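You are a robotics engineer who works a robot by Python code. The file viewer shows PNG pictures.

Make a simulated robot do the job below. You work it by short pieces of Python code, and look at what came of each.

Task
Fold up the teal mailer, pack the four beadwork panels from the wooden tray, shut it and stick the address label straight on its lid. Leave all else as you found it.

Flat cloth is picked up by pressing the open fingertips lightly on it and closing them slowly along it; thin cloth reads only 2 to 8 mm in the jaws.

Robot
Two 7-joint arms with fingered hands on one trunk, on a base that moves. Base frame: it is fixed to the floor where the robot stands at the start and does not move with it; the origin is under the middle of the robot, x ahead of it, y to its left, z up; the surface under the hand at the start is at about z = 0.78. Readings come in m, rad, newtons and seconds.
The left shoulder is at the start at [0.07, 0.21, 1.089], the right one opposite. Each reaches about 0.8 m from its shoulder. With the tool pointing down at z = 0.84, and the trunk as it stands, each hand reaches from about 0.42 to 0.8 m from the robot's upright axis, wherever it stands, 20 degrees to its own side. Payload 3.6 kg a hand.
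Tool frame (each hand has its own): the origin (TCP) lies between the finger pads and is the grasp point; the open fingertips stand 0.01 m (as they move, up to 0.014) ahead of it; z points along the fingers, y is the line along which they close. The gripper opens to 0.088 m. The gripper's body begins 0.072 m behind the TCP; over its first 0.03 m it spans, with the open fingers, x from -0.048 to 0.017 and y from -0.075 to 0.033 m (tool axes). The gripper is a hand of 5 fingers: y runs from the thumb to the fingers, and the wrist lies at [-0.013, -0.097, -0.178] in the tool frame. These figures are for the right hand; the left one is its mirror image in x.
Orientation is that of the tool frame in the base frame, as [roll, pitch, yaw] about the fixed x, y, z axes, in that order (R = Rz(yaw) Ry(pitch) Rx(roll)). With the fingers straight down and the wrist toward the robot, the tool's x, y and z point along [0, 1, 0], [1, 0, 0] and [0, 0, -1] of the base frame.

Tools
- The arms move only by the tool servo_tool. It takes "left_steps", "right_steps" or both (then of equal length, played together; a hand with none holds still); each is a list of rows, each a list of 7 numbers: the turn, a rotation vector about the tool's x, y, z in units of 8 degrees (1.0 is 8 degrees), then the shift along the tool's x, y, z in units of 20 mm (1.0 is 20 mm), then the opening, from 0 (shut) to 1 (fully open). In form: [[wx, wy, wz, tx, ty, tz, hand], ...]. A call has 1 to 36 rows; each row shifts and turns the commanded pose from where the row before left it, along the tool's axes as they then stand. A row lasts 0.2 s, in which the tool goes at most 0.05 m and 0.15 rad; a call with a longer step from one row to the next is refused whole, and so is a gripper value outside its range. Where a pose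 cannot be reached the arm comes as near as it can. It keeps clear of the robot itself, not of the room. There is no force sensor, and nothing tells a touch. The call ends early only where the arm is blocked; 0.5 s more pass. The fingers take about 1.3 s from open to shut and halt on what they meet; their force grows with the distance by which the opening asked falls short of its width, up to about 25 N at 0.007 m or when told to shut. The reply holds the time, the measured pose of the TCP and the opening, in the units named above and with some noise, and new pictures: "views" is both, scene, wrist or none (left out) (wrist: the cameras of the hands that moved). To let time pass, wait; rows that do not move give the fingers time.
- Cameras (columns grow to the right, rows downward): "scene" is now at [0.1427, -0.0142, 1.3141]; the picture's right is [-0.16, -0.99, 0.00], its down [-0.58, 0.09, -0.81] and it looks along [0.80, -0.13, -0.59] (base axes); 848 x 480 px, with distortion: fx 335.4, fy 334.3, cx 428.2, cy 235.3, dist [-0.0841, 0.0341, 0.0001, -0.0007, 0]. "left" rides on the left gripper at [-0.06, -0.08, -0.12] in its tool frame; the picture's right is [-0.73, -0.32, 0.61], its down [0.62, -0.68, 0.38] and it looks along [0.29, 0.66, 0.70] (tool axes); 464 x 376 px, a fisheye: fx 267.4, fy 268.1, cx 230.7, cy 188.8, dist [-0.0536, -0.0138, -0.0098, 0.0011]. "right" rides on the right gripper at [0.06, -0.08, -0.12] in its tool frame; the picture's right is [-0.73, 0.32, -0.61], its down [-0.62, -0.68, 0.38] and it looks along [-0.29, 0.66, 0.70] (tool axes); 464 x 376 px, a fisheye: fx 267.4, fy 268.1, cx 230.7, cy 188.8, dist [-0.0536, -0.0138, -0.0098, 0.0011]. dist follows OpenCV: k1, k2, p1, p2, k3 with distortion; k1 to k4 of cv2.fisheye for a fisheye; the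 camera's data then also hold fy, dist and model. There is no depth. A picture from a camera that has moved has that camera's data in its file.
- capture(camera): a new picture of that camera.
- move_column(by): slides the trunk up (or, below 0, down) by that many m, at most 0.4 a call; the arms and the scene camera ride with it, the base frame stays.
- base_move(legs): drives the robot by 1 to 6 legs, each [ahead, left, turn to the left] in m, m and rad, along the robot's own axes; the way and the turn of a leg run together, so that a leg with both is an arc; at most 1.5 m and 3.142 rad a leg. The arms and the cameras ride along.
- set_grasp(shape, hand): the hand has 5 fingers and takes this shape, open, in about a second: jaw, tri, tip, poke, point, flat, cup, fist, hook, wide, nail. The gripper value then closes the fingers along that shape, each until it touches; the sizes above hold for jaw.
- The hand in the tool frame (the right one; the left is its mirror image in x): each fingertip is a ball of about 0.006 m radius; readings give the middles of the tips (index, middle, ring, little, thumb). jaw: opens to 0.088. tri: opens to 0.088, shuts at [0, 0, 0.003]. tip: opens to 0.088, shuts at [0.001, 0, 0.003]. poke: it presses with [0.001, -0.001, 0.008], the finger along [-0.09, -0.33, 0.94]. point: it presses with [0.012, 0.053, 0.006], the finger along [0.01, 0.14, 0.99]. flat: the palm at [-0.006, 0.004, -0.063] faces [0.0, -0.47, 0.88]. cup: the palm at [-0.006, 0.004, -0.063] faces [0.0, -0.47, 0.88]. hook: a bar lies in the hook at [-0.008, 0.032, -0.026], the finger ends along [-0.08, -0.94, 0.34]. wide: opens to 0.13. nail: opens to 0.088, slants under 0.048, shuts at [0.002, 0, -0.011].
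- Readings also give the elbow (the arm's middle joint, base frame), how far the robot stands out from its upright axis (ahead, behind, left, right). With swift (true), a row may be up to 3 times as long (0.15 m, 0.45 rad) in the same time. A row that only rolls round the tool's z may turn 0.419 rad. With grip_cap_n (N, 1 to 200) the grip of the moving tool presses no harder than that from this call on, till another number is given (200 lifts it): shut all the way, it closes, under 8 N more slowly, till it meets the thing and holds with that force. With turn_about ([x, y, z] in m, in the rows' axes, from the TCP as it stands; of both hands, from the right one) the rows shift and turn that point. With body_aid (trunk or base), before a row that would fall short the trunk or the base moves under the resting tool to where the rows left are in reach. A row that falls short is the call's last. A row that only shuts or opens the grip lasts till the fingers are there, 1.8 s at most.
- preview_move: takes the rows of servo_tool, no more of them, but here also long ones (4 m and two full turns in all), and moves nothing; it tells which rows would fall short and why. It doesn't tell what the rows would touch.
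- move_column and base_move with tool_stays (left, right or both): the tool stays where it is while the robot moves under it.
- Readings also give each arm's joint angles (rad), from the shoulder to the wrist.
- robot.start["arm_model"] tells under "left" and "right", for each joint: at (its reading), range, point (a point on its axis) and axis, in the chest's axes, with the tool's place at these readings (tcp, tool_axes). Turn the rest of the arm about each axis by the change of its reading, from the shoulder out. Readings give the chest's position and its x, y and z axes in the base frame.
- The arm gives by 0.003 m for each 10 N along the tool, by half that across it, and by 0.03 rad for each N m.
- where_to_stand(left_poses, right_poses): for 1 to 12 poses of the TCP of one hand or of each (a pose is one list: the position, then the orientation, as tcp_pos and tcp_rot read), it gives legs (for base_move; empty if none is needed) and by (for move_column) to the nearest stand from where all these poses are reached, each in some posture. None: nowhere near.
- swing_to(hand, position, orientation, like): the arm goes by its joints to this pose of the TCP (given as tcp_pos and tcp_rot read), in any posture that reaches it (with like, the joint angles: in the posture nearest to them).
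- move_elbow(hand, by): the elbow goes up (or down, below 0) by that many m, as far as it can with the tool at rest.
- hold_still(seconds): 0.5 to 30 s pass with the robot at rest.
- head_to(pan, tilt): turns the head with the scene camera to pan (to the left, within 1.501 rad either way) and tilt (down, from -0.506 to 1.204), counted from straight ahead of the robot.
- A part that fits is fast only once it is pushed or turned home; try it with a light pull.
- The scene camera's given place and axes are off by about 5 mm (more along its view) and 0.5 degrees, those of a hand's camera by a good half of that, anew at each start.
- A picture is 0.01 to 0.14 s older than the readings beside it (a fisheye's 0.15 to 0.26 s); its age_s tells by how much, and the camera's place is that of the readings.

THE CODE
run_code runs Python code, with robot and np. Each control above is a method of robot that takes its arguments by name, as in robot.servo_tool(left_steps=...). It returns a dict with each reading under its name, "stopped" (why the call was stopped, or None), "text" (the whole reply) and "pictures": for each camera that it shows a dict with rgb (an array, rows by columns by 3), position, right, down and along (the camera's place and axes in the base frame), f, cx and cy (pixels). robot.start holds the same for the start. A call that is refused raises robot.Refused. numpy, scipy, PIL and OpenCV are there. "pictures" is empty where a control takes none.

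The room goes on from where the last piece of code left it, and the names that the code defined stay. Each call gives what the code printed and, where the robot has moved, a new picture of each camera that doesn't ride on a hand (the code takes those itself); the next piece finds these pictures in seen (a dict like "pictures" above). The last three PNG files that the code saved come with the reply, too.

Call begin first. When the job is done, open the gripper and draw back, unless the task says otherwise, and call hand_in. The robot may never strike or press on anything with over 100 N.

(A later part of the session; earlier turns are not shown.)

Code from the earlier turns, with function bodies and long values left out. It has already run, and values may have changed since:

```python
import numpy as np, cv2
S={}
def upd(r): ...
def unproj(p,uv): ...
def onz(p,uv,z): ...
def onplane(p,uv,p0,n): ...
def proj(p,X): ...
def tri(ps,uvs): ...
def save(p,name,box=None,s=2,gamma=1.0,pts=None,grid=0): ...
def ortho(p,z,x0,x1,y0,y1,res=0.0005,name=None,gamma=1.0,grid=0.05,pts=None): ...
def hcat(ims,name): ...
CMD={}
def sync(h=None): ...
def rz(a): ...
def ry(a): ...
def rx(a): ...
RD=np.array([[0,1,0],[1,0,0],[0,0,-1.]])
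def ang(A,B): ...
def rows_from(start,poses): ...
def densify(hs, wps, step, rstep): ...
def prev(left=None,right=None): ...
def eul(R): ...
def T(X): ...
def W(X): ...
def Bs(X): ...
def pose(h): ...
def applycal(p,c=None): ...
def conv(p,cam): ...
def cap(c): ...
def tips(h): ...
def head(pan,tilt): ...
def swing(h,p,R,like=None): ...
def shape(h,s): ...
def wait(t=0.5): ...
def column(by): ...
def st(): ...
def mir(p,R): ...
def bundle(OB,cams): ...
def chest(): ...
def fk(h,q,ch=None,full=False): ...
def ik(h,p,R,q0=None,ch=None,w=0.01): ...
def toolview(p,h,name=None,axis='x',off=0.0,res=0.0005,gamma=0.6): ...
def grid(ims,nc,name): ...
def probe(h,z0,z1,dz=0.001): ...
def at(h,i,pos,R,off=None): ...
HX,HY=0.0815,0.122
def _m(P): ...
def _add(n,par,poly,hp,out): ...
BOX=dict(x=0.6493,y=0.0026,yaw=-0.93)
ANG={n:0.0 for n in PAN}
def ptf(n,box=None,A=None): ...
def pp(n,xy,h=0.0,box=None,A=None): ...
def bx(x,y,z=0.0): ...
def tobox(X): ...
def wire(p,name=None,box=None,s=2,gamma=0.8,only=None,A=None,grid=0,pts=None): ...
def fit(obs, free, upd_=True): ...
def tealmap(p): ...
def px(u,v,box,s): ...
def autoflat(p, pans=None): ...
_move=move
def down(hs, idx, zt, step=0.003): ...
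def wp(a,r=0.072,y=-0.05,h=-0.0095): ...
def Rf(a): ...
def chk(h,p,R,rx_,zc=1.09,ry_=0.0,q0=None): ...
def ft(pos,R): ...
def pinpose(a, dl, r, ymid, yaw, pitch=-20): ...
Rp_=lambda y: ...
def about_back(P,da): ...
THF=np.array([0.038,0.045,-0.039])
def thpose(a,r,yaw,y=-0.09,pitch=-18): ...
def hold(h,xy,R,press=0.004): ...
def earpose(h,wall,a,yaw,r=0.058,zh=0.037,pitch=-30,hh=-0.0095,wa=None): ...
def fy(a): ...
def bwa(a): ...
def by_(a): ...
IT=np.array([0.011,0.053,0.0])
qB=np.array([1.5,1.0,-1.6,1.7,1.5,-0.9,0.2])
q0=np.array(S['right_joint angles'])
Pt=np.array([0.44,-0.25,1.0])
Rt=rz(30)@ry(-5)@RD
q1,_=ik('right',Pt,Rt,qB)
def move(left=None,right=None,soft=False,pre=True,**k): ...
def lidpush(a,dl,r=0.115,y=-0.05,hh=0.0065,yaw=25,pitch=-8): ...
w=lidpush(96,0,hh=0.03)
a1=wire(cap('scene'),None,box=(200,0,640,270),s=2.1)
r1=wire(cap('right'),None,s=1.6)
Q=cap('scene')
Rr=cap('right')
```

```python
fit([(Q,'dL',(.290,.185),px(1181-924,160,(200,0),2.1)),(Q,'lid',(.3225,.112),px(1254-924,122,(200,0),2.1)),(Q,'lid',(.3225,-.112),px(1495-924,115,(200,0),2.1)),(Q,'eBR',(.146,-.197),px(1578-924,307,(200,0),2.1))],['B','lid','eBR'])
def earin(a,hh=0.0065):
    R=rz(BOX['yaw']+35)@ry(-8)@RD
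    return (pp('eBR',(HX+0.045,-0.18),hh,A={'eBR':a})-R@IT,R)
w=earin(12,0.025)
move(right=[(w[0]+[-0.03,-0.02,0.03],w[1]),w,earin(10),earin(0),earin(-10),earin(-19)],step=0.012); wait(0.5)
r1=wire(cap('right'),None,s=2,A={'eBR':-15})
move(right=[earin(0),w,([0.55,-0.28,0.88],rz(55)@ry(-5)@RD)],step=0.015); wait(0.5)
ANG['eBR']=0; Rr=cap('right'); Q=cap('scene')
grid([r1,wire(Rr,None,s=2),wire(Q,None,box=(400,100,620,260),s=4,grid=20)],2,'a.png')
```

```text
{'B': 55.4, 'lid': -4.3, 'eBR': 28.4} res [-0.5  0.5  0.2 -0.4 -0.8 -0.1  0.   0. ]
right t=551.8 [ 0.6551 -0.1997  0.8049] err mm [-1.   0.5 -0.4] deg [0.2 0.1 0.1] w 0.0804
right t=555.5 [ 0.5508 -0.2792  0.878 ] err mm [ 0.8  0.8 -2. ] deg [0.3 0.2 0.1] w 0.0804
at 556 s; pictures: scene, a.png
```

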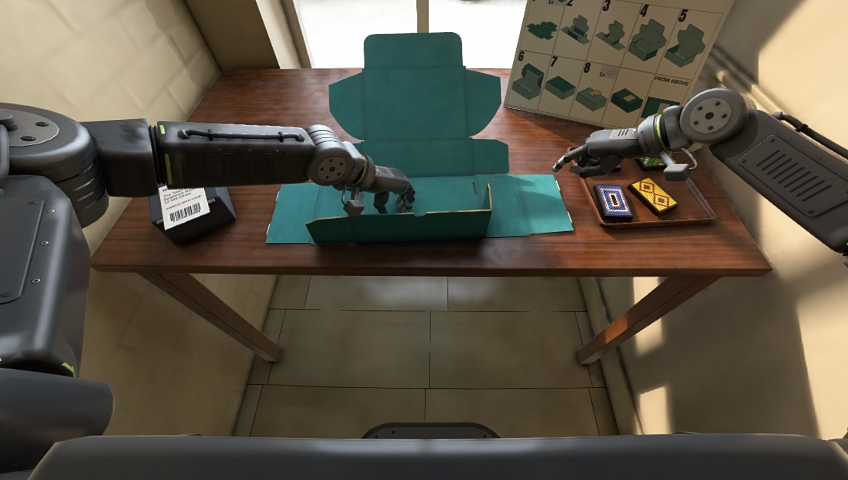

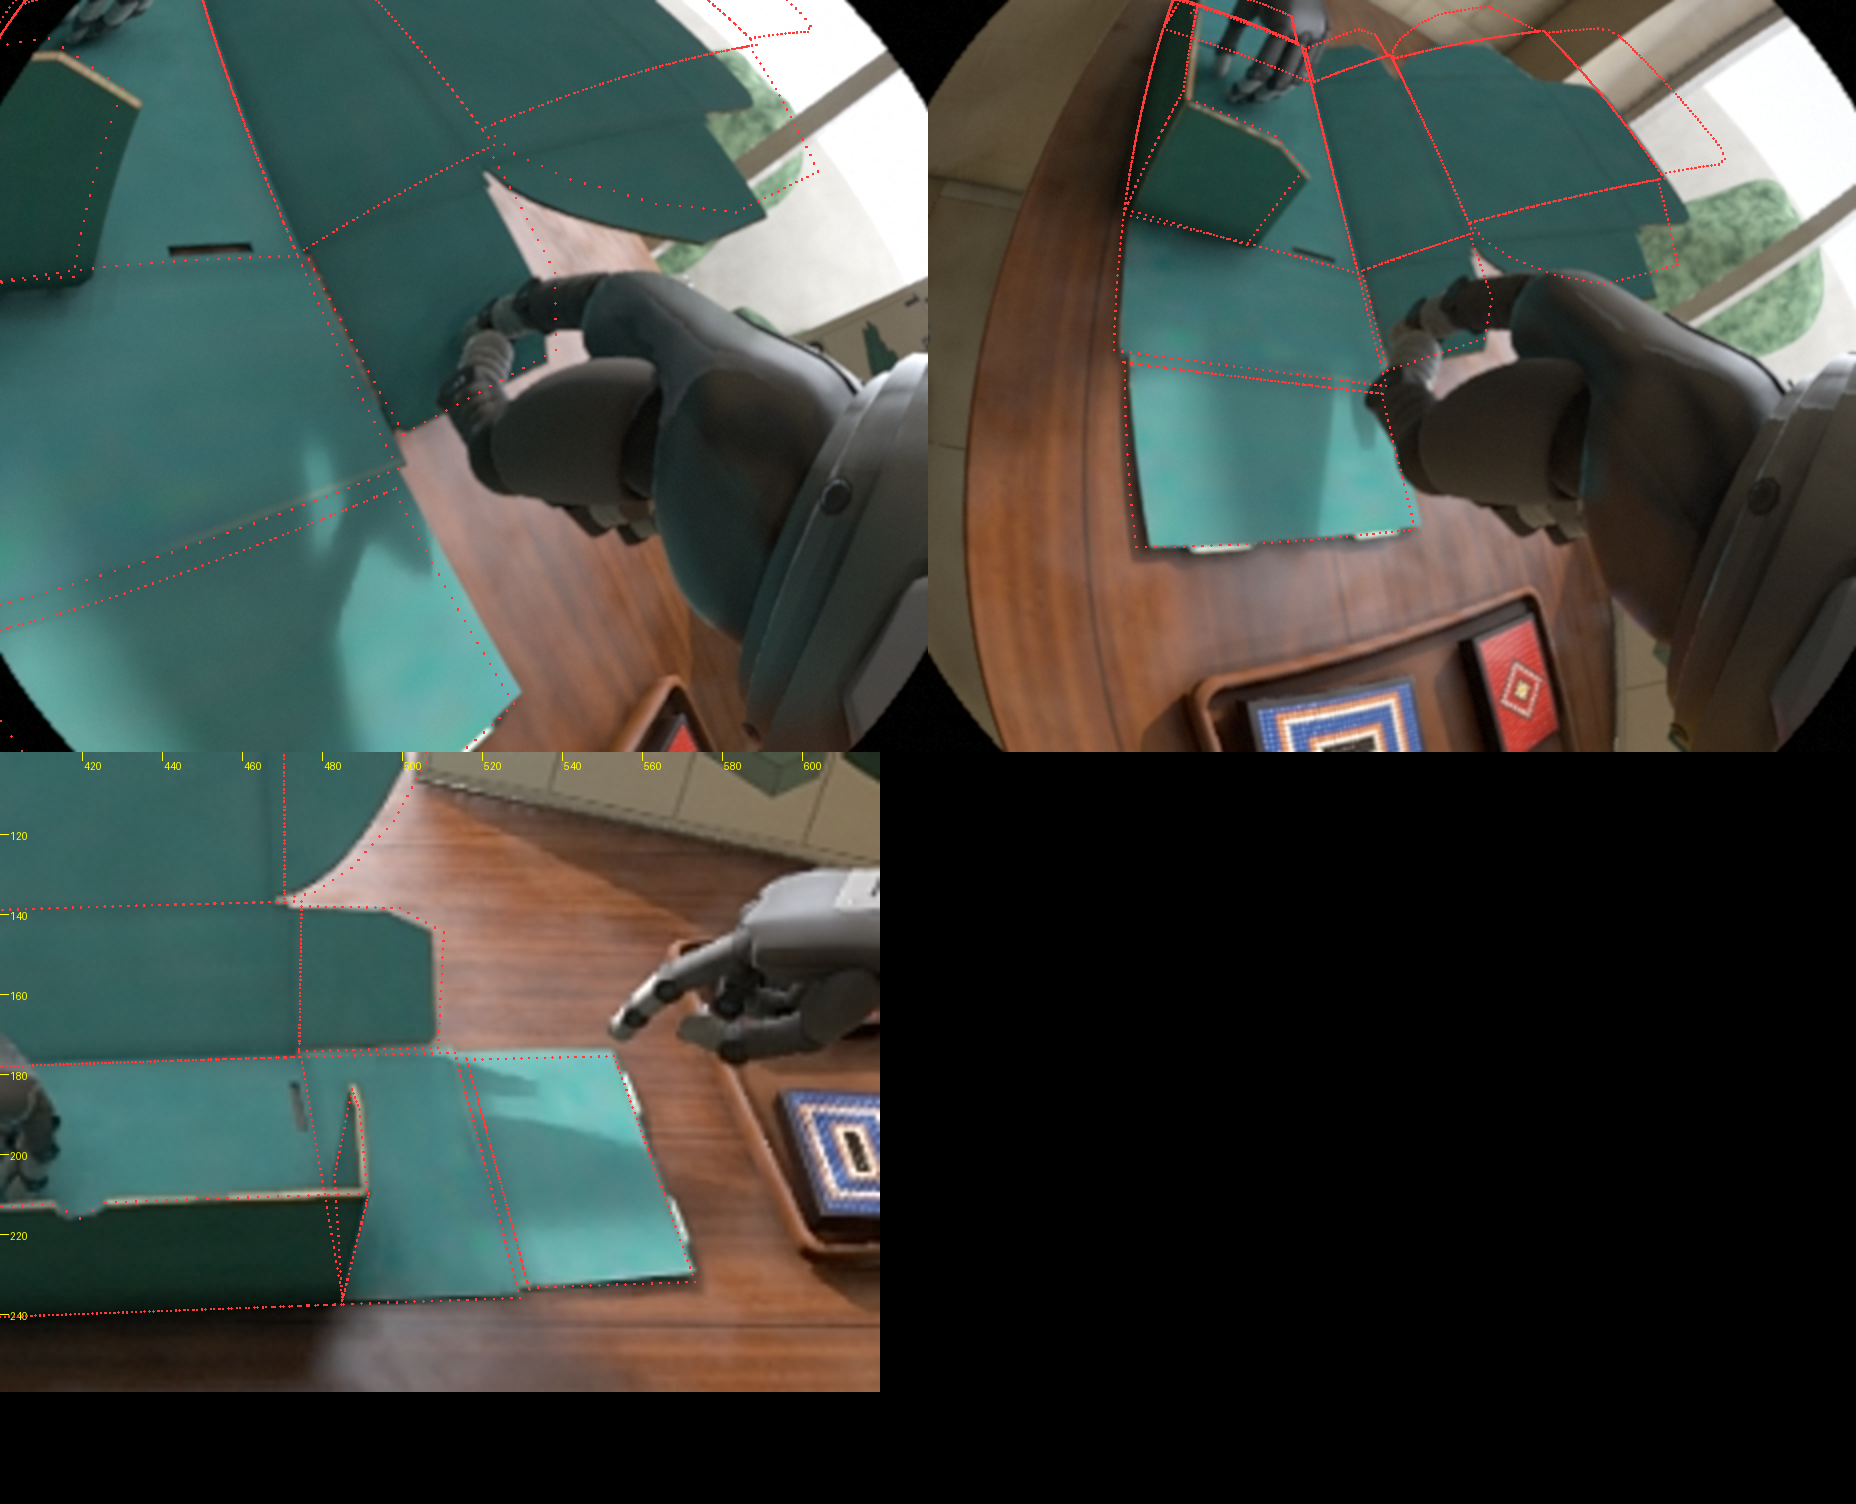

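```python
autoflat(Q,['iL','iR'])
fit([(Q,'eBR',(.146,-.197),px(432,932-752,(400,100),4)),(Q,'eBR',(.0845,-.197),px(435,1043-752,(400,100),4)),(Rr,'eBR',(.146,-.197),px(1485-928,348,(0,0),2)),(Rr,'lid',(.1635,-.112),px(1474-928,249,(0,0),2)),(Rr,'lid',(.3225,-.112),px(1638-928,227,(0,0),2)),(Q,'dL',(.290,.185),(329,85))],['B','lid','eBR'])
move(left=[(CMD['left'][0]+[0,0,0.02],)])
P=bx(-0.03,0.015); Rh=rz(BOX['yaw']-52)@RD
move(left=[([P[0],P[1],0.81],Rh),([P[0],P[1],0.799],)],step=0.008)
zmin=tips('left')[:,2].min(); move(left=[(CMD['left'][0]+[0,0,0.7895-0.006-zmin],)],step=0.003); print(tobox(tips('left')))
shape('right','flat'); Q=cap('scene'); autoflat(Q,['iL','iR']); wire(Q,'a.png',box=(200,0,640,270),s=3,grid=20)
```

```text
{'x': 0.5672271167436607, 'y': 0.01499814582846016, 'yaw': 2.589884423043752} 30 0.7450889831249726
{'B': 35.2, 'lid': 2.5, 'eBR': 4.8} res [-0.  -0.3  0.7  0.1  0.   0.2 -3.  -1.   1.2  0.9 -0.9  0.3]
left t=556.8 [0.5493 0.061  0.8098] err mm [-1.3 -2.2  0.5] deg [ 0.  -0.2  0. ] w 0.0221
left t=558.6 [0.5347 0.029  0.799 ] err mm [-1.9  0.3  0. ] deg [ 0.1  0.1 -0.3] w 0.0226
left t=559.9 [0.5355 0.0264 0.7926] err mm [-1.1 -2.3  5.9] deg [-0.  -0.1 -0.1] w 0.0238
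[[-0.0253 -0.0023  0.0077]
 [-0.0136  0.0045  0.0064]
 [-0.0035  0.0137  0.0096]
 [ 0.0089  0.0205  0.0205]
 [-0.0419  0.0274  0.0075]]
right flat [[0.01, 0.0768, -0.0168], [-0.009, 0.0874, -0.0127], [-0.0271, 0.0757, -0.0144], [-0.0451, 0.0546, -0.0226], [0.0344, 0.0469, -0.0402]]
{'x': 0.566581623994713, 'y': 0.014973370908642527, 'yaw': 2.7032440263659883} 30 0.8319453316955154
at 561 s; pictures: scene, a.png
```

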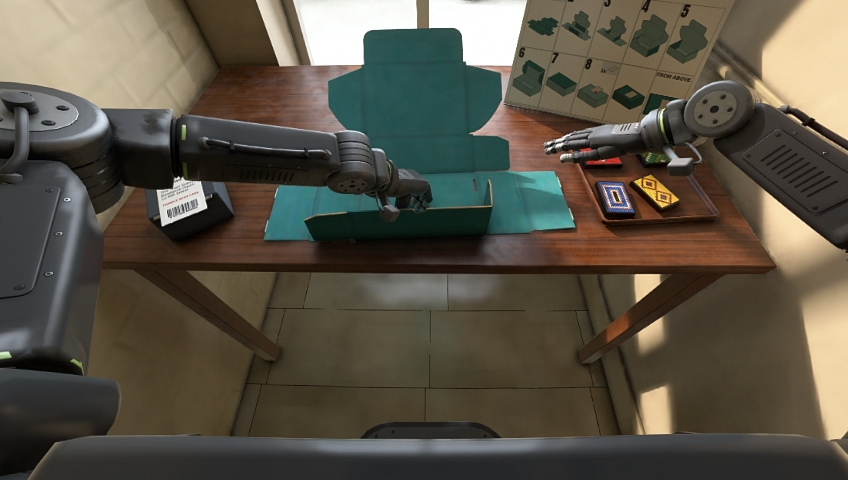

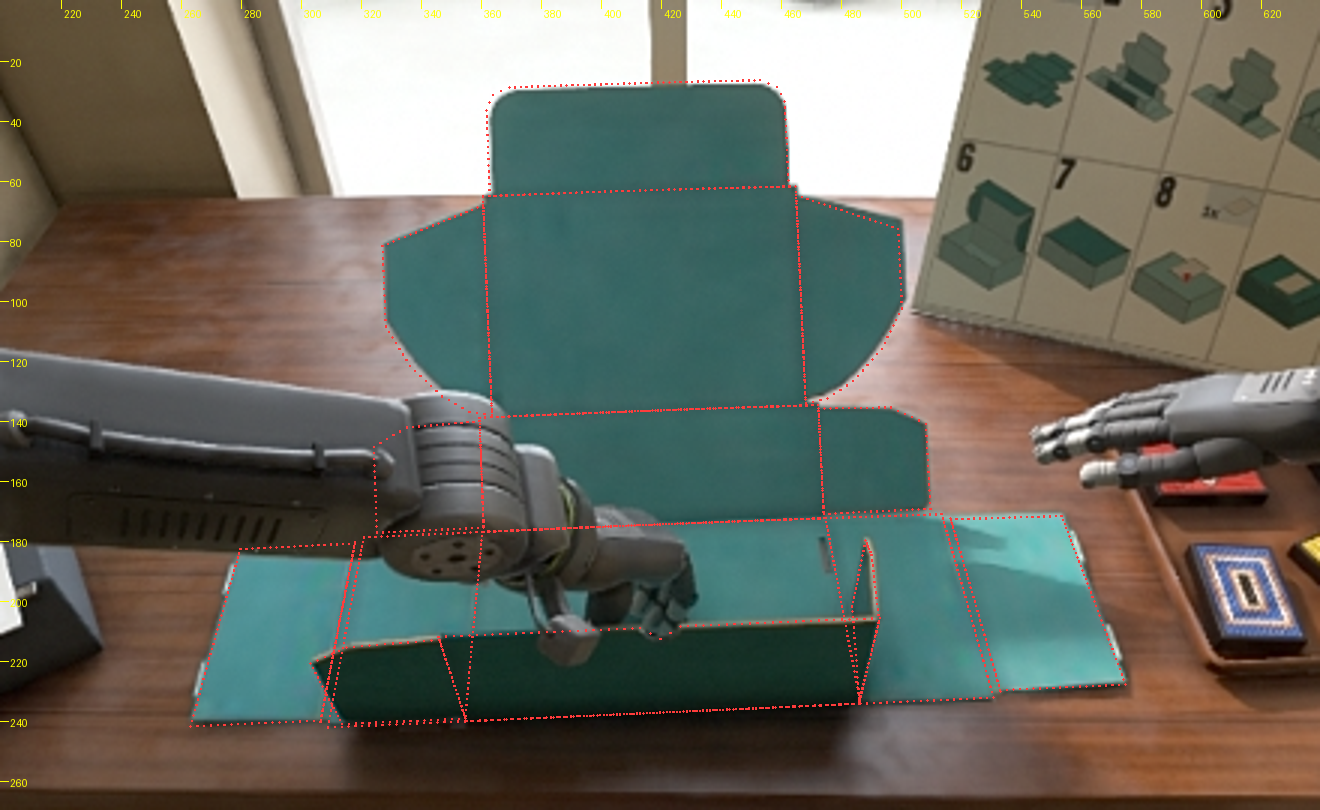

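```python
pl=CMD['left'][0].copy()
move(left=[(pl+[0,0,0.012],)],right=[([0.52,-0.32,0.88],)],step=0.015)
r=upd(robot.base_move(legs=[[0.07,0,0]],tool_stays='left')); sync(); print(r['stopped'],chest()[0],pose('left')[0])
move(left=[([pl[0],pl[1],0.799],Rh)],step=0.004)
zmin=tips('left')[:,2].min(); move(left=[(CMD['left'][0]+[0,0,0.7895-0.006-zmin],)],step=0.003)
Q=cap('scene'); autoflat(Q,['iL','iR'])
def thb(b,yaw,pitch):
    R=rz(BOX['yaw']+yaw)@ry(pitch)@RD; return (bx(*b)-R@THF,R)
pathR=[thb((0.15,-0.27,0.07),64,-12),thb((0.155,-0.25,0.04),66,-15),thb((0.155,-0.2,0.022),70,-18),thb((0.153,-0.09,0.019),74,-20)]
plan=[(32,0.074,74),(40,0.074,75),(48,0.074,77),(56,0.074,79),(64,0.074,81),(72,0.073,83),(80,0.072,85),(88,0.07,87),(96,0.069,88),(104,0.068,88)]
prev(right=pathR+[thpose(*p) for p in plan])
move(right=pathR,step=0.012); wait(0.5)
hcat([wire(cap('scene'),None,box=(200,0,640,300),s=2.2),wire(cap('right'),None,s=2)],'a.png'); st()
```

```text
left t=562.8 [0.5359 0.0301 0.7984] err mm [-0.7  1.5 -0.3] deg [ 0.2  0.1 -0.3] w 0.0204
right t=562.8 [ 0.5214 -0.3183  0.8807] err mm [1.4 1.7 0.7] deg [0.3 0.2 0.1] w 0.0
None [ 0.0837 -0.0039  1.0949] [0.5332 0.0282 0.7991]
left t=565.6 [0.5375 0.0272 0.7999] err mm [ 0.9 -1.4  0.9] deg [ 0.1  0.1 -0.3] w 0.0204
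left t=567.1 [0.5376 0.0273 0.7935] err mm [ 1.  -1.3  7.2] deg [-0.1  0.  -0.3] w 0.0232
{'x': 0.5670365739379004, 'y': 0.014096274234711093, 'yaw': 2.624071443128044} 29 0.8806111760821136
right hand would fall short: row 1, 2, 3, 4, 5, 6, 7 (row 1: the arm is stretched; short by 0.011 m and 0.017 rad; another posture of the arm reaches the last pose; with body_aid the robot looks for a place from which the rows are in reach)
right fingertips at the last pose, as now bent (base frame): [[0.658, -0.303, 0.843], [0.679, -0.3, 0.841], [0.694, -0.312, 0.843], [0.707, -0.337, 0.848], [0.625, -0.333, 0.851]]
right hand would fall short: row 1, 2, 3, 4 (row 1: the arm is stretched; short by 0.011 m and 0.017 rad; the last pose is in reach with the trunk moved by -0.1 m; with body_aid the robot looks for a place from which the rows are in reach)
Traceback (most recent call last):
  File "code77", line 13, in <module>
    move(right=pathR,step=0.012); wait(0.5)
    ~~~~^^^^^^^^^^^^^^^^^^^^^^^^
  File "code74", line 8, in move
    if 'short' in t: print(t.split('\n')[0]); raise RuntimeError('preview: short, nothing moved')
                                              ^^^^^^^^^^^^^^^^^^^^^^^^^^^^^^^^^^^^^^^^^^^^^^^^^^^
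RuntimeError: preview: short, nothing moved
at 567 s; pictures: scene
```

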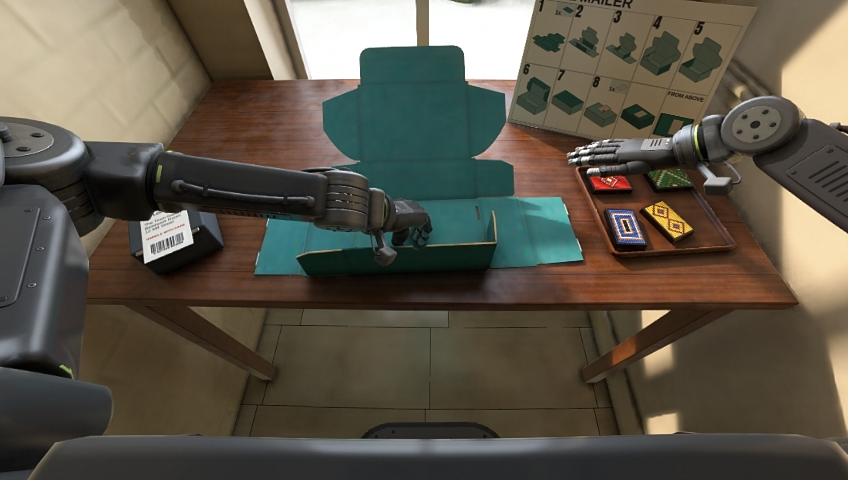

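```python
move(left=[([pl[0],pl[1],0.799],)],right=[([0.55,-0.32,0.88],)],step=0.015)
r=upd(robot.base_move(legs=[[0.045,0,0]],tool_stays='left')); sync(); print(r['stopped'],chest()[0],pose('left')[0])
move(left=[([pl[0],pl[1],0.799],Rh)],step=0.004)
zmin=tips('left')[:,2].min(); move(left=[(CMD['left'][0]+[0,0,0.7895-0.006-zmin],)],step=0.003)
Q=cap('scene'); autoflat(Q,['iL','iR'])
pathR=[thb((0.15,-0.27,0.07),64,-12),thb((0.155,-0.25,0.04),66,-15),thb((0.155,-0.2,0.022),70,-18),thb((0.153,-0.09,0.019),74,-20)]
prev(right=pathR+[thpose(*p) for p in plan])
move(right=pathR,step=0.012); wait(0.5)
hcat([wire(cap('scene'),None,box=(200,0,640,330),s=2.2),wire(cap('right'),None,s=2)],'a.png'); st()
```

```text
left t=568.3 [0.5385 0.028  0.7998] err mm [ 1.9 -0.6  0.8] deg [ 0.   0.1 -0.2] w 0.0224
right t=568.3 [ 0.5515 -0.3212  0.878 ] err mm [ 1.5 -1.2 -2. ] deg [-0.2 -0.1 -0.1] w 0.0
None [ 0.1271 -0.0048  1.0934] [0.5385 0.0289 0.8002]
left t=570.5 [0.5364 0.0291 0.7984] err mm [-0.1  0.4 -0.6] deg [ 0.   0.1 -0.2] w 0.0223
left t=571.6 [0.5367 0.0266 0.7919] err mm [ 0.2 -2.   4.6] deg [ 0.   0.  -0.1] w 0.023
{'x': 0.5669560904200348, 'y': 0.01264000065707672, 'yaw': 2.686190688517658} 27 1.1042571978499036
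every row is in reach
right fingertips at the last pose, as now bent (base frame): [[0.659, -0.304, 0.844], [0.68, -0.301, 0.841], [0.695, -0.313, 0.843], [0.708, -0.338, 0.848], [0.626, -0.334, 0.85]]
right t=579.0 [ 0.7547 -0.1062  0.7503] err mm [0.4 0.8 0.3] deg [ 0.   0.  -0.1] w 0.0
left [0.5371 0.0263 0.7921] q [1.513, 0.709, -1.965, 2.194, 0.709, -0.796, 0.988] elb [0.4468 0.3851 1.0699] w 0.0224
right [ 0.7544 -0.1063  0.7499] q [0.977, 0.365, -0.92, 0.745, 1.908, -1.091, -1.433] elb [ 0.45   -0.3034  0.9511] w 0.0
at 579 s; pictures: scene, a.png
```

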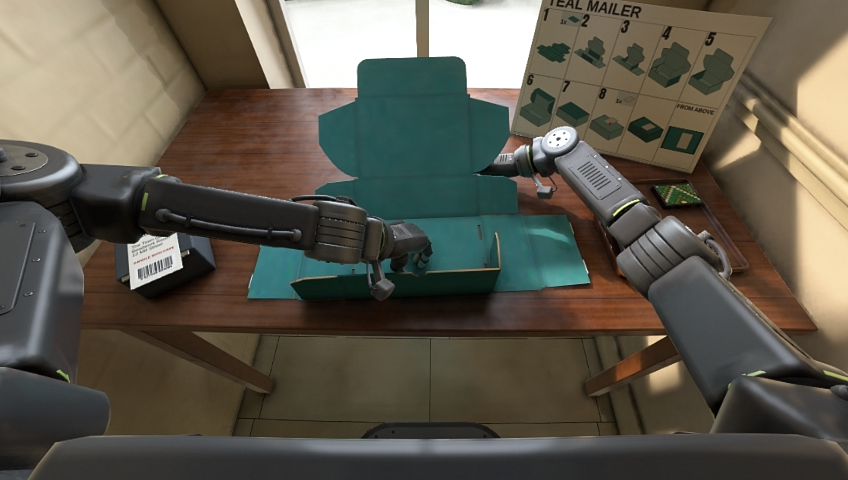

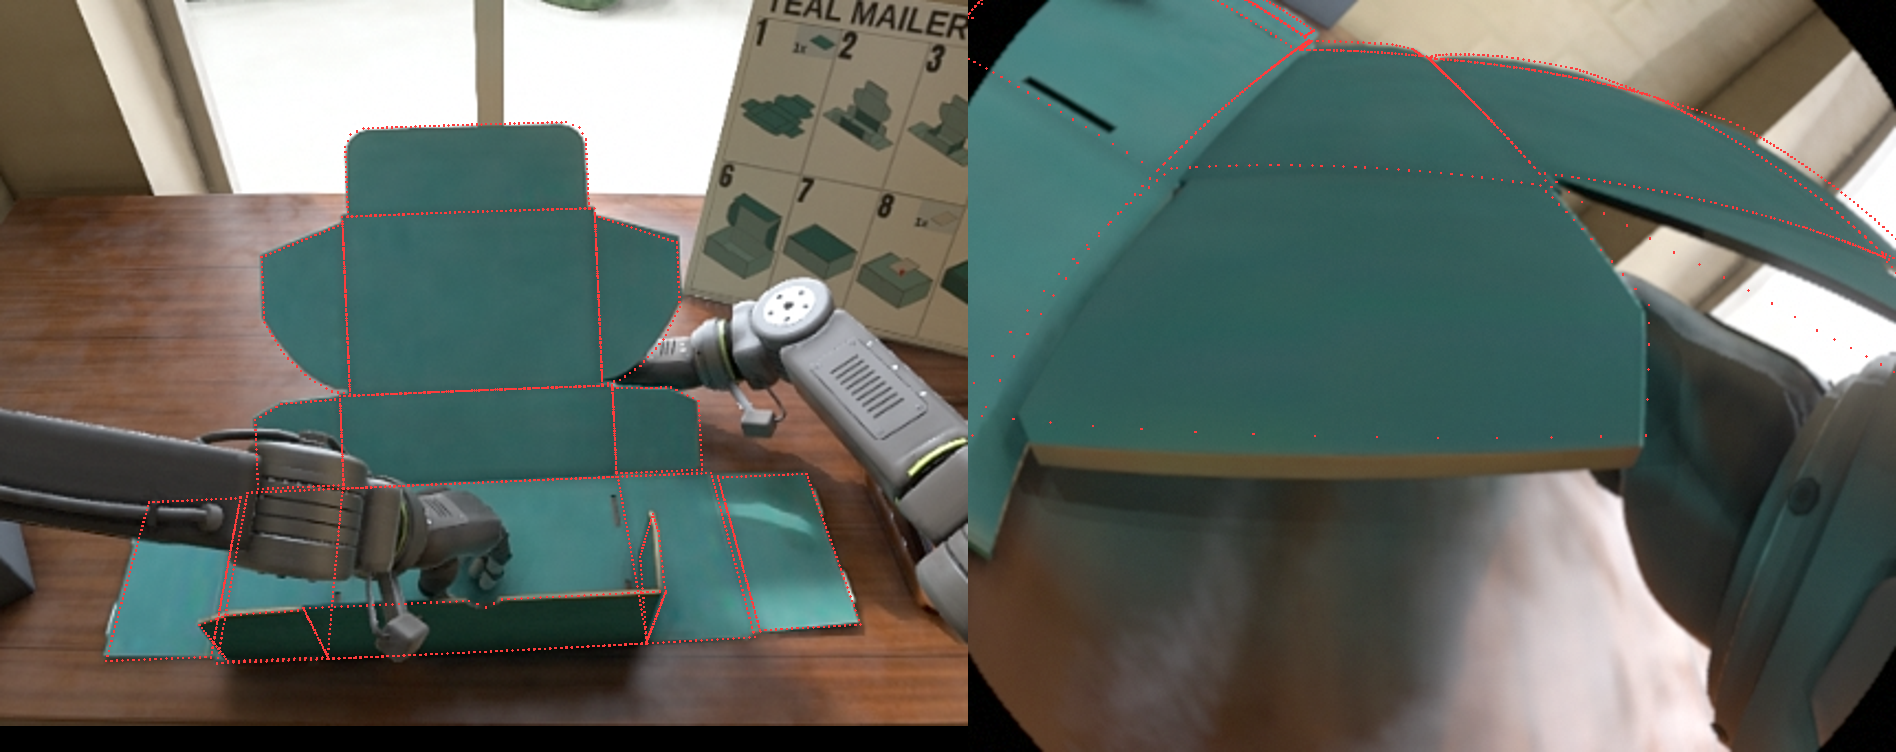

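```python
print(plan, BOX, {k:v for k,v in ANG.items() if v})
move(right=[thpose(*p) for p in plan],step=0.005)
st()
P=cap('scene'); wire(P,'a.png',box=(200,60,700,460),s=2,A={'B':92},only=['base','F','B','eFR','eBL','eBR','iL','iR'])
Q=cap('left'); Q2=cap('right'); hcat([save(Q,None,s=1.5,gamma=.8),save(Q2,None,s=1.5,gamma=.8)],'b.png')
```

```text
[(32, 0.074, 74), (40, 0.074, 75), (48, 0.074, 77), (56, 0.074, 79), (64, 0.074, 81), (72, 0.073, 83), (80, 0.072, 85), (88, 0.07, 87), (96, 0.069, 88), (104, 0.068, 88)] {'x': 0.5669560904200348, 'y': 0.01264000065707672, 'yaw': 2.686190688517658} {'F': 89, 'B': np.float64(35.17879422655235), 'lid': np.float64(2.485145598217034), 'eFR': 85, 'eBR': np.float64(4.778424599700726)}
right t=584.5 [ 0.6845 -0.1036  0.7992] err mm [ 0.8  0.5 -1.1] deg [ 0.   0.5 -0.4] w 0.0
left [0.5365 0.0273 0.7922] q [1.518, 0.705, -1.967, 2.194, 0.717, -0.801, 0.986] elb [0.4475 0.3836 1.07  ] w 0.0226
right [ 0.6845 -0.1036  0.7992] q [0.96, 0.565, -0.981, 1.192, 1.925, -1.206, -1.283] elb [ 0.4273 -0.3609  0.9537] w 0.0
at 585 s; pictures: scene, a.png, b.png
```

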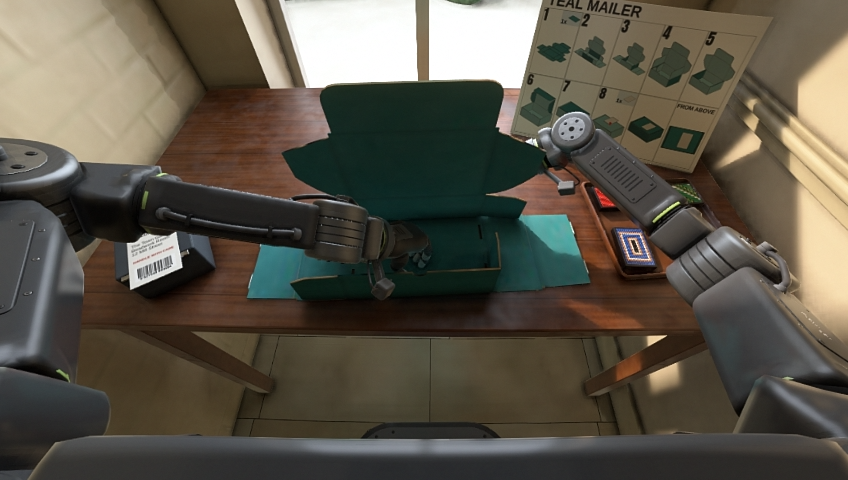

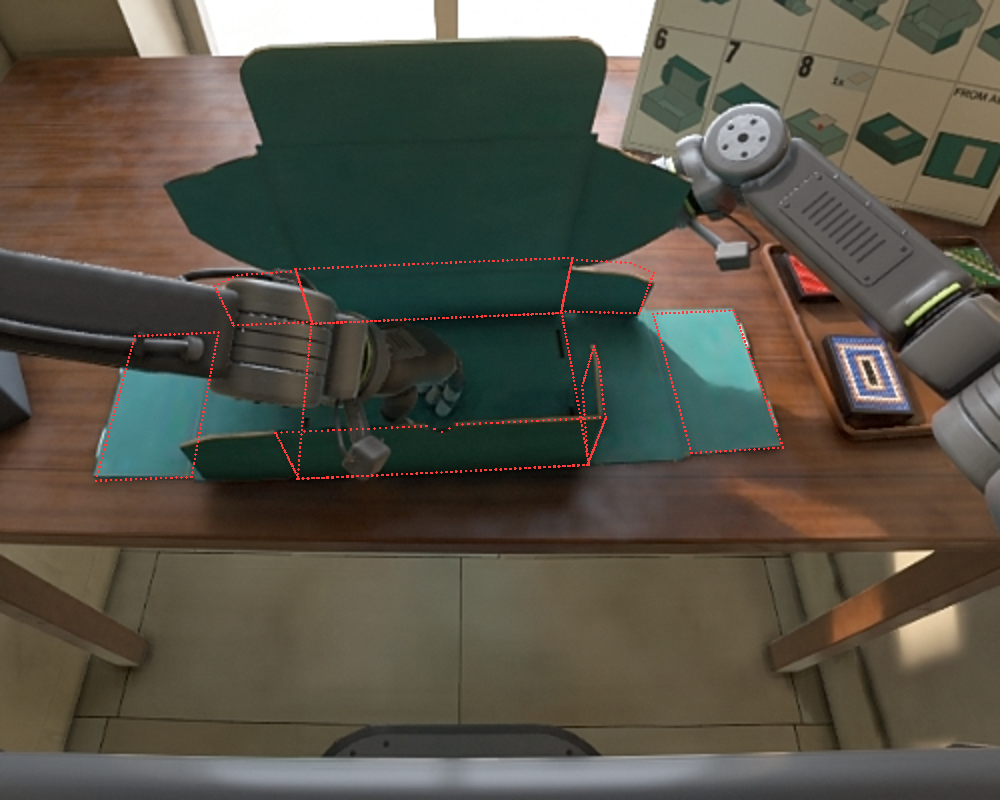

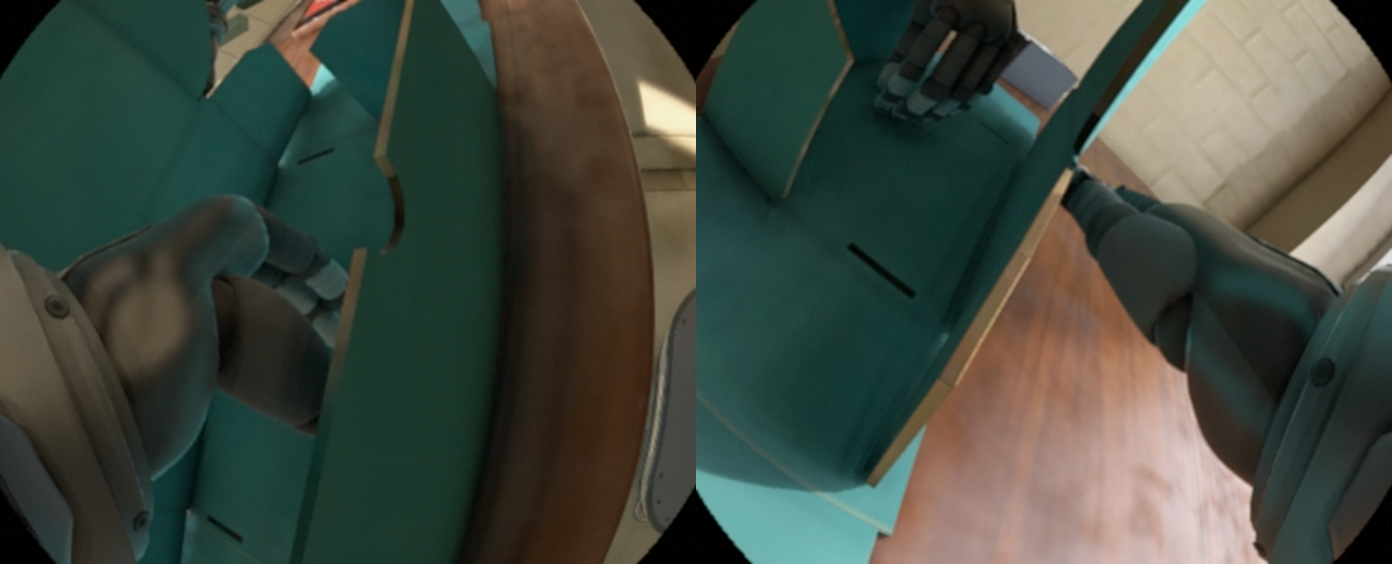

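```python
move(right=[thpose(a,0.066,88) for a in (110,116,122)],step=0.005)
P=cap('scene'); wire(P,'a.png',box=(200,60,700,460),s=2,A={'B':110},only=['base','F','B','eFR','eBL','eBR','iL','iR','lid','tuck','dL','dR'])
Q=cap('left'); Q2=cap('right'); hcat([save(Q,None,s=1.5,gamma=.8),wire(Q2,None,s=1.5,gamma=.8,A={'B':110},only=['base','B','eBR'])],'b.png')
```

```text
right t=586.4 [ 0.6647 -0.1047  0.7925] err mm [ 0.7  0.3 -0.5] deg [ 0.3  0.6 -0.5] w 0.0
at 586 s; pictures: scene, a.png, b.png
```

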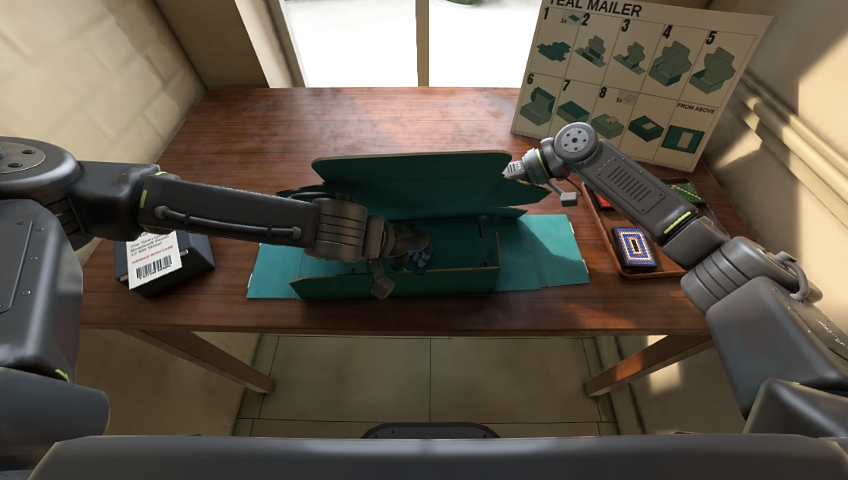

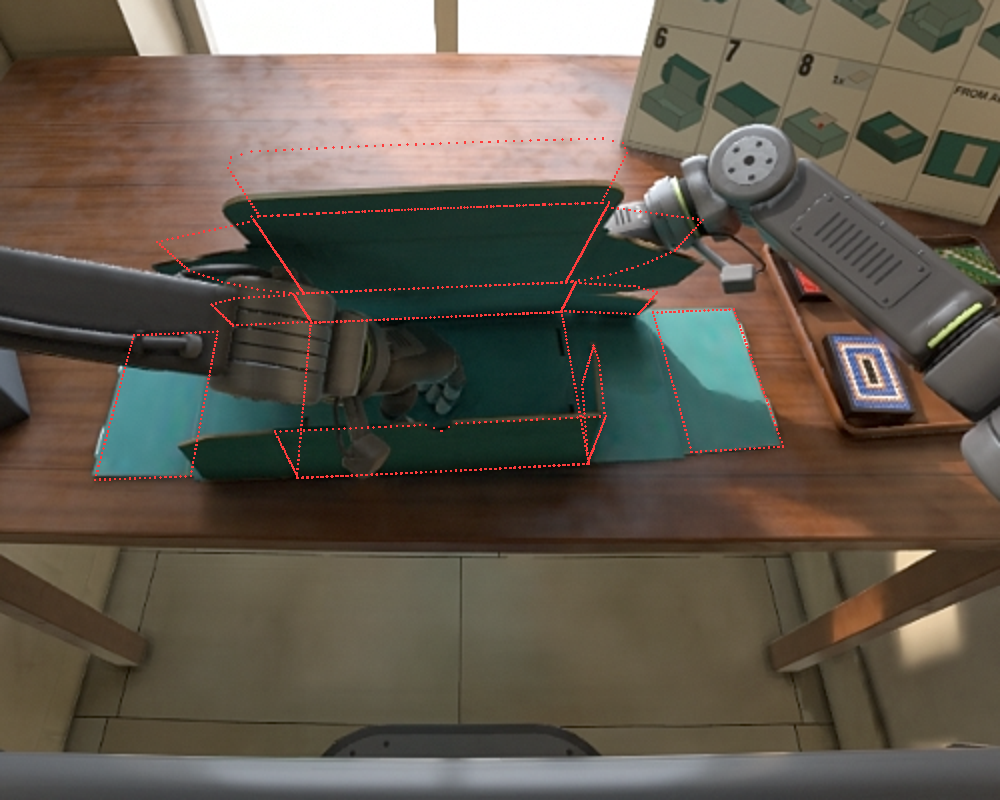

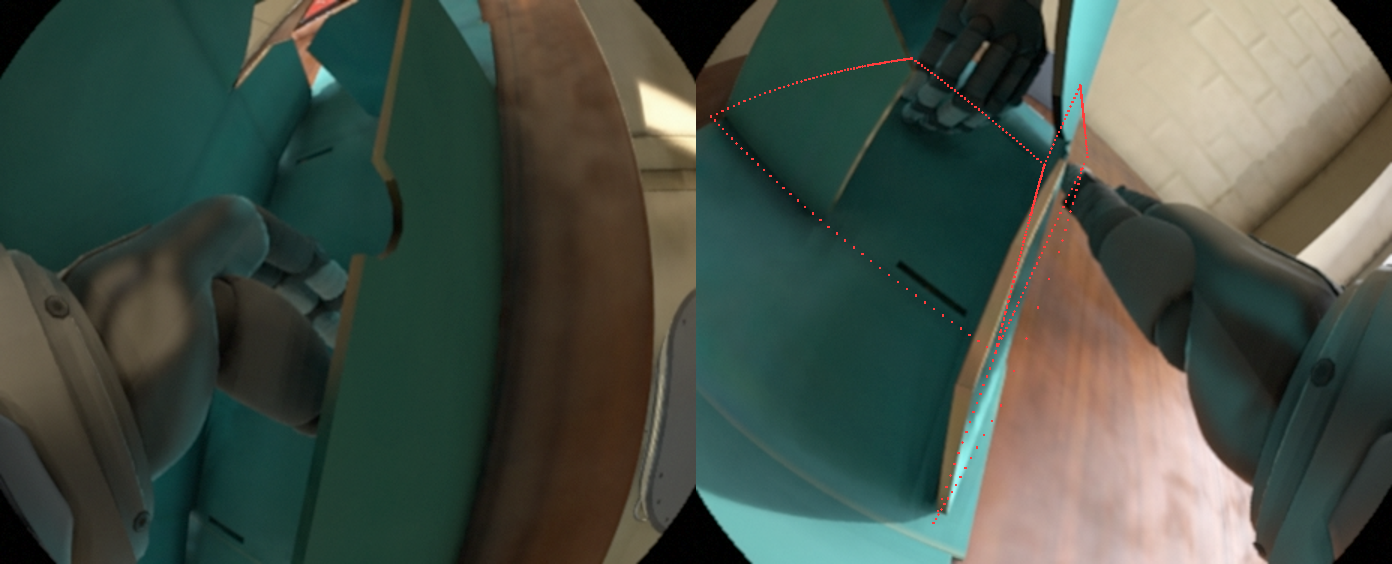

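```python
b=(200,60,700,460)
fit([(P,'tuck',(.401,.09),px(245,196,b,2)),(P,'tuck',(.401,-.09),px(607,183,b,2)),(P,'dR',(.290,-.185),px(703,262,b,2))],['B'])
move(right=[thpose(a,0.066,88) for a in (126,129)],step=0.005)
P=cap('scene'); wire(P,'a.png',box=b,s=2,A={'B':120},only=['base','F','B','eFR','eBL','eBR','iL','iR','lid','tuck','dL','dR'])
move(right=[thpose(a,0.066,88) for a in (120,110,100,90,80)],step=0.008)
wait(1.0)
P=cap('scene'); wire(P,'b.png',box=b,s=2,A={'B':84},only=['base','F','B','eFR','eBL','eBR','iL','iR','lid','tuck','dL','dR'])
Q2=cap('right'); wire(Q2,'c.png',s=1.5,gamma=.8,A={'B':84},only=['base','B','eBR'])
```

```text
{'B': -21.6} res [ 60.3  -0.2 -54.8   3.7 -60.3 -19.8]
right t=587.4 [ 0.6567 -0.1036  0.7871] err mm [-0.2  1.8 -2.2] deg [ 0.2  0.4 -0.3] w 0.0
right t=590.8 [ 0.7154 -0.1017  0.7938] err mm [ 3.7  1.1 -1.6] deg [ 0.1  0.2 -0.2] w 0.0
at 592 s; pictures: scene, a.png, b.png, c.png
```

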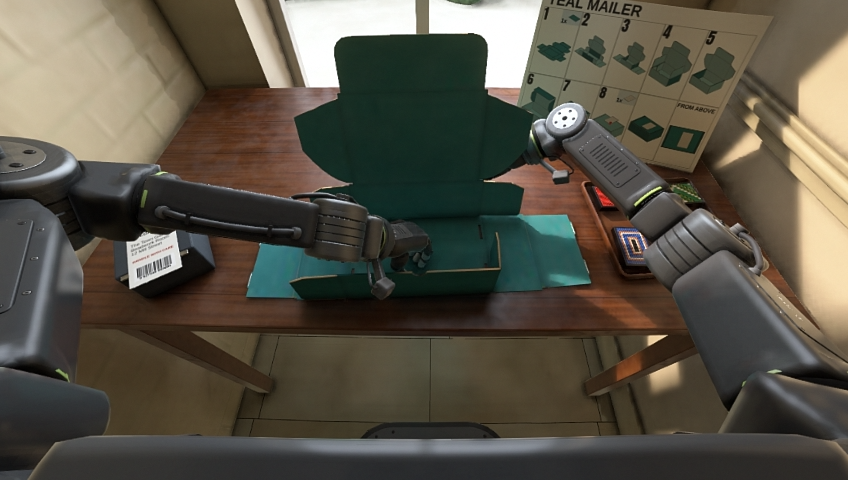

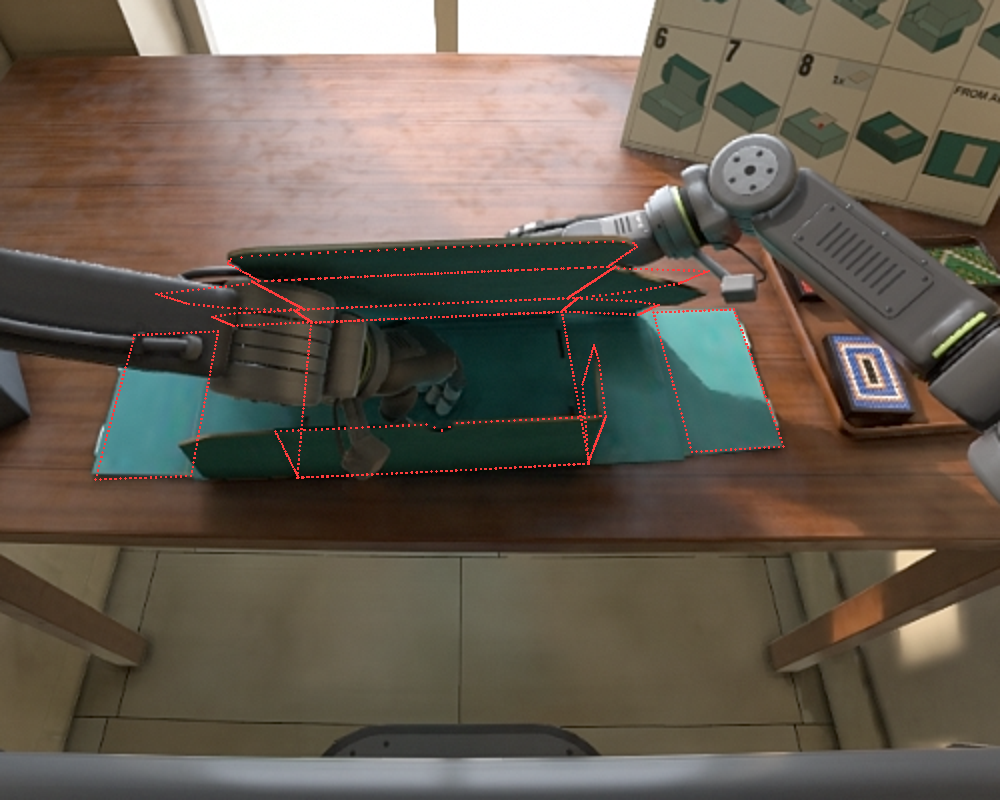

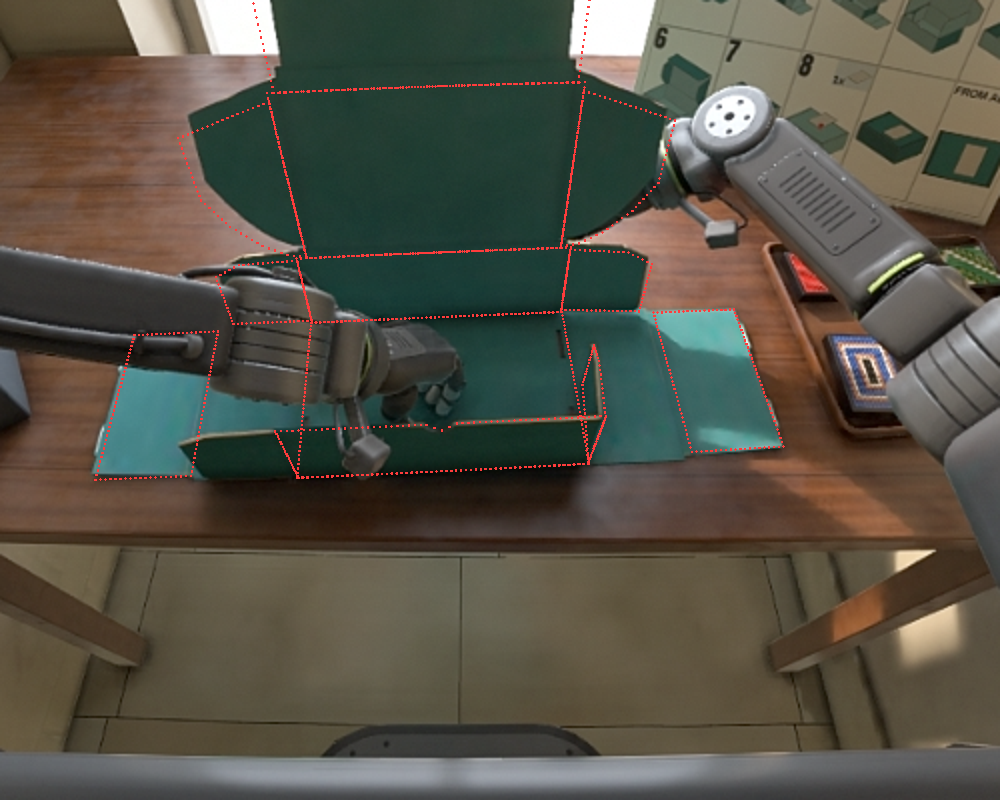

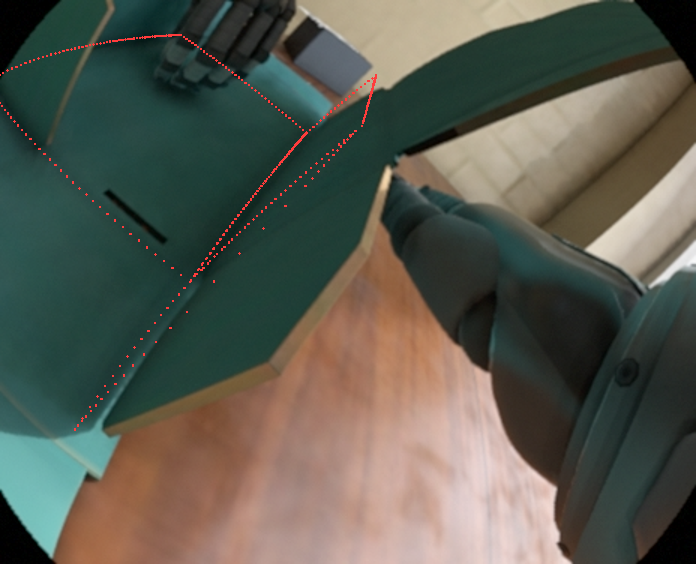

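```python
ANG['B']=76;ANG['lid']=0;ANG['eBR']=3
P=cap('scene')
fit([(P,'tuck',(.401,.09),(349,36)),(P,'tuck',(.401,-.09),(473,34)),(P,'dL',(.290,.185),(294,118)),(P,'B',(.1635,-.121),px(568,243,b,2)),(P,'eBR',(.159,-.173),px(627,245,b,2))],['B','lid'])
wire(P,'b.png',box=(200,10,700,410),s=2)
Q2=cap('right'); wire(Q2,'c.png',s=1.5,gamma=.8,only=['base','B','eBR','dR'],pts=tips('right'))
print(tobox(tips('right')[4]))
```

```text
{'B': 82.4, 'lid': -14.8} res [-2.8 -1.6 -0.  -3.3  1.9 -1.3  1.1  1.4  0.3  2.4]
[ 0.1099 -0.0873  0.0623]
at 592 s; pictures: b.png, c.png
```

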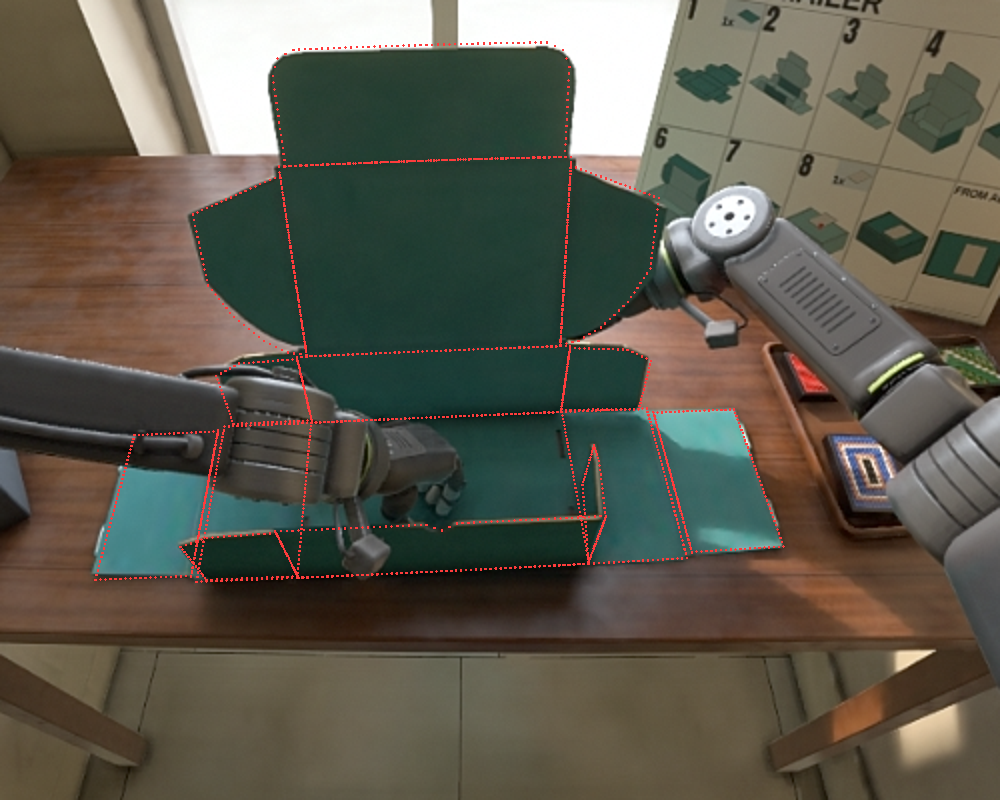

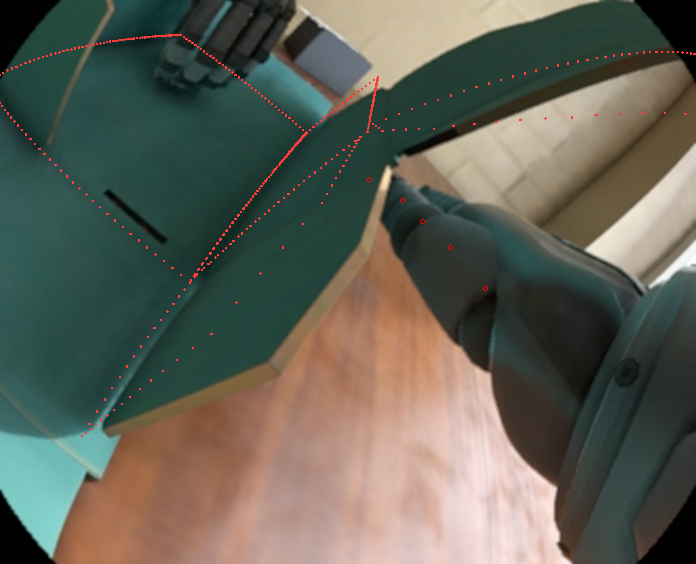

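```python
z=(0,0)
fit([(Q2,'eBR',(.0845,-.197),px(104,428,z,1.5)),(Q2,'eBR',(.146,-.197),px(270,362,z,1.5)),(Q2,'eBR',(.159,-.173),px(362,243,z,1.5)),(Q2,'eBR',(.161,-.121),px(383,168,z,1.5)),(P,'tuck',(.401,.09),(349,36)),(P,'tuck',(.401,-.09),(473,34)),(P,'dL',(.290,.185),(294,118))],['B','lid','eBR'])
wire(Q2,'c.png',s=1.5,gamma=.8,only=['base','B','eBR','dR'],pts=tips('right'))
R_,t_=ptf('B'); print((tips('right')[4]-t_)@R_)
```

```text
{'B': 75.5, 'lid': -1.4, 'eBR': 2.5} res [-12.3   7.   -7.    8.7  -1.6   3.1  -1.8  -2.8  -4.9  -1.8   2.   -3.6   0.9  -1.3]
[ 0.1489 -0.0873 -0.0119]
at 592 s; pictures: c.png
```

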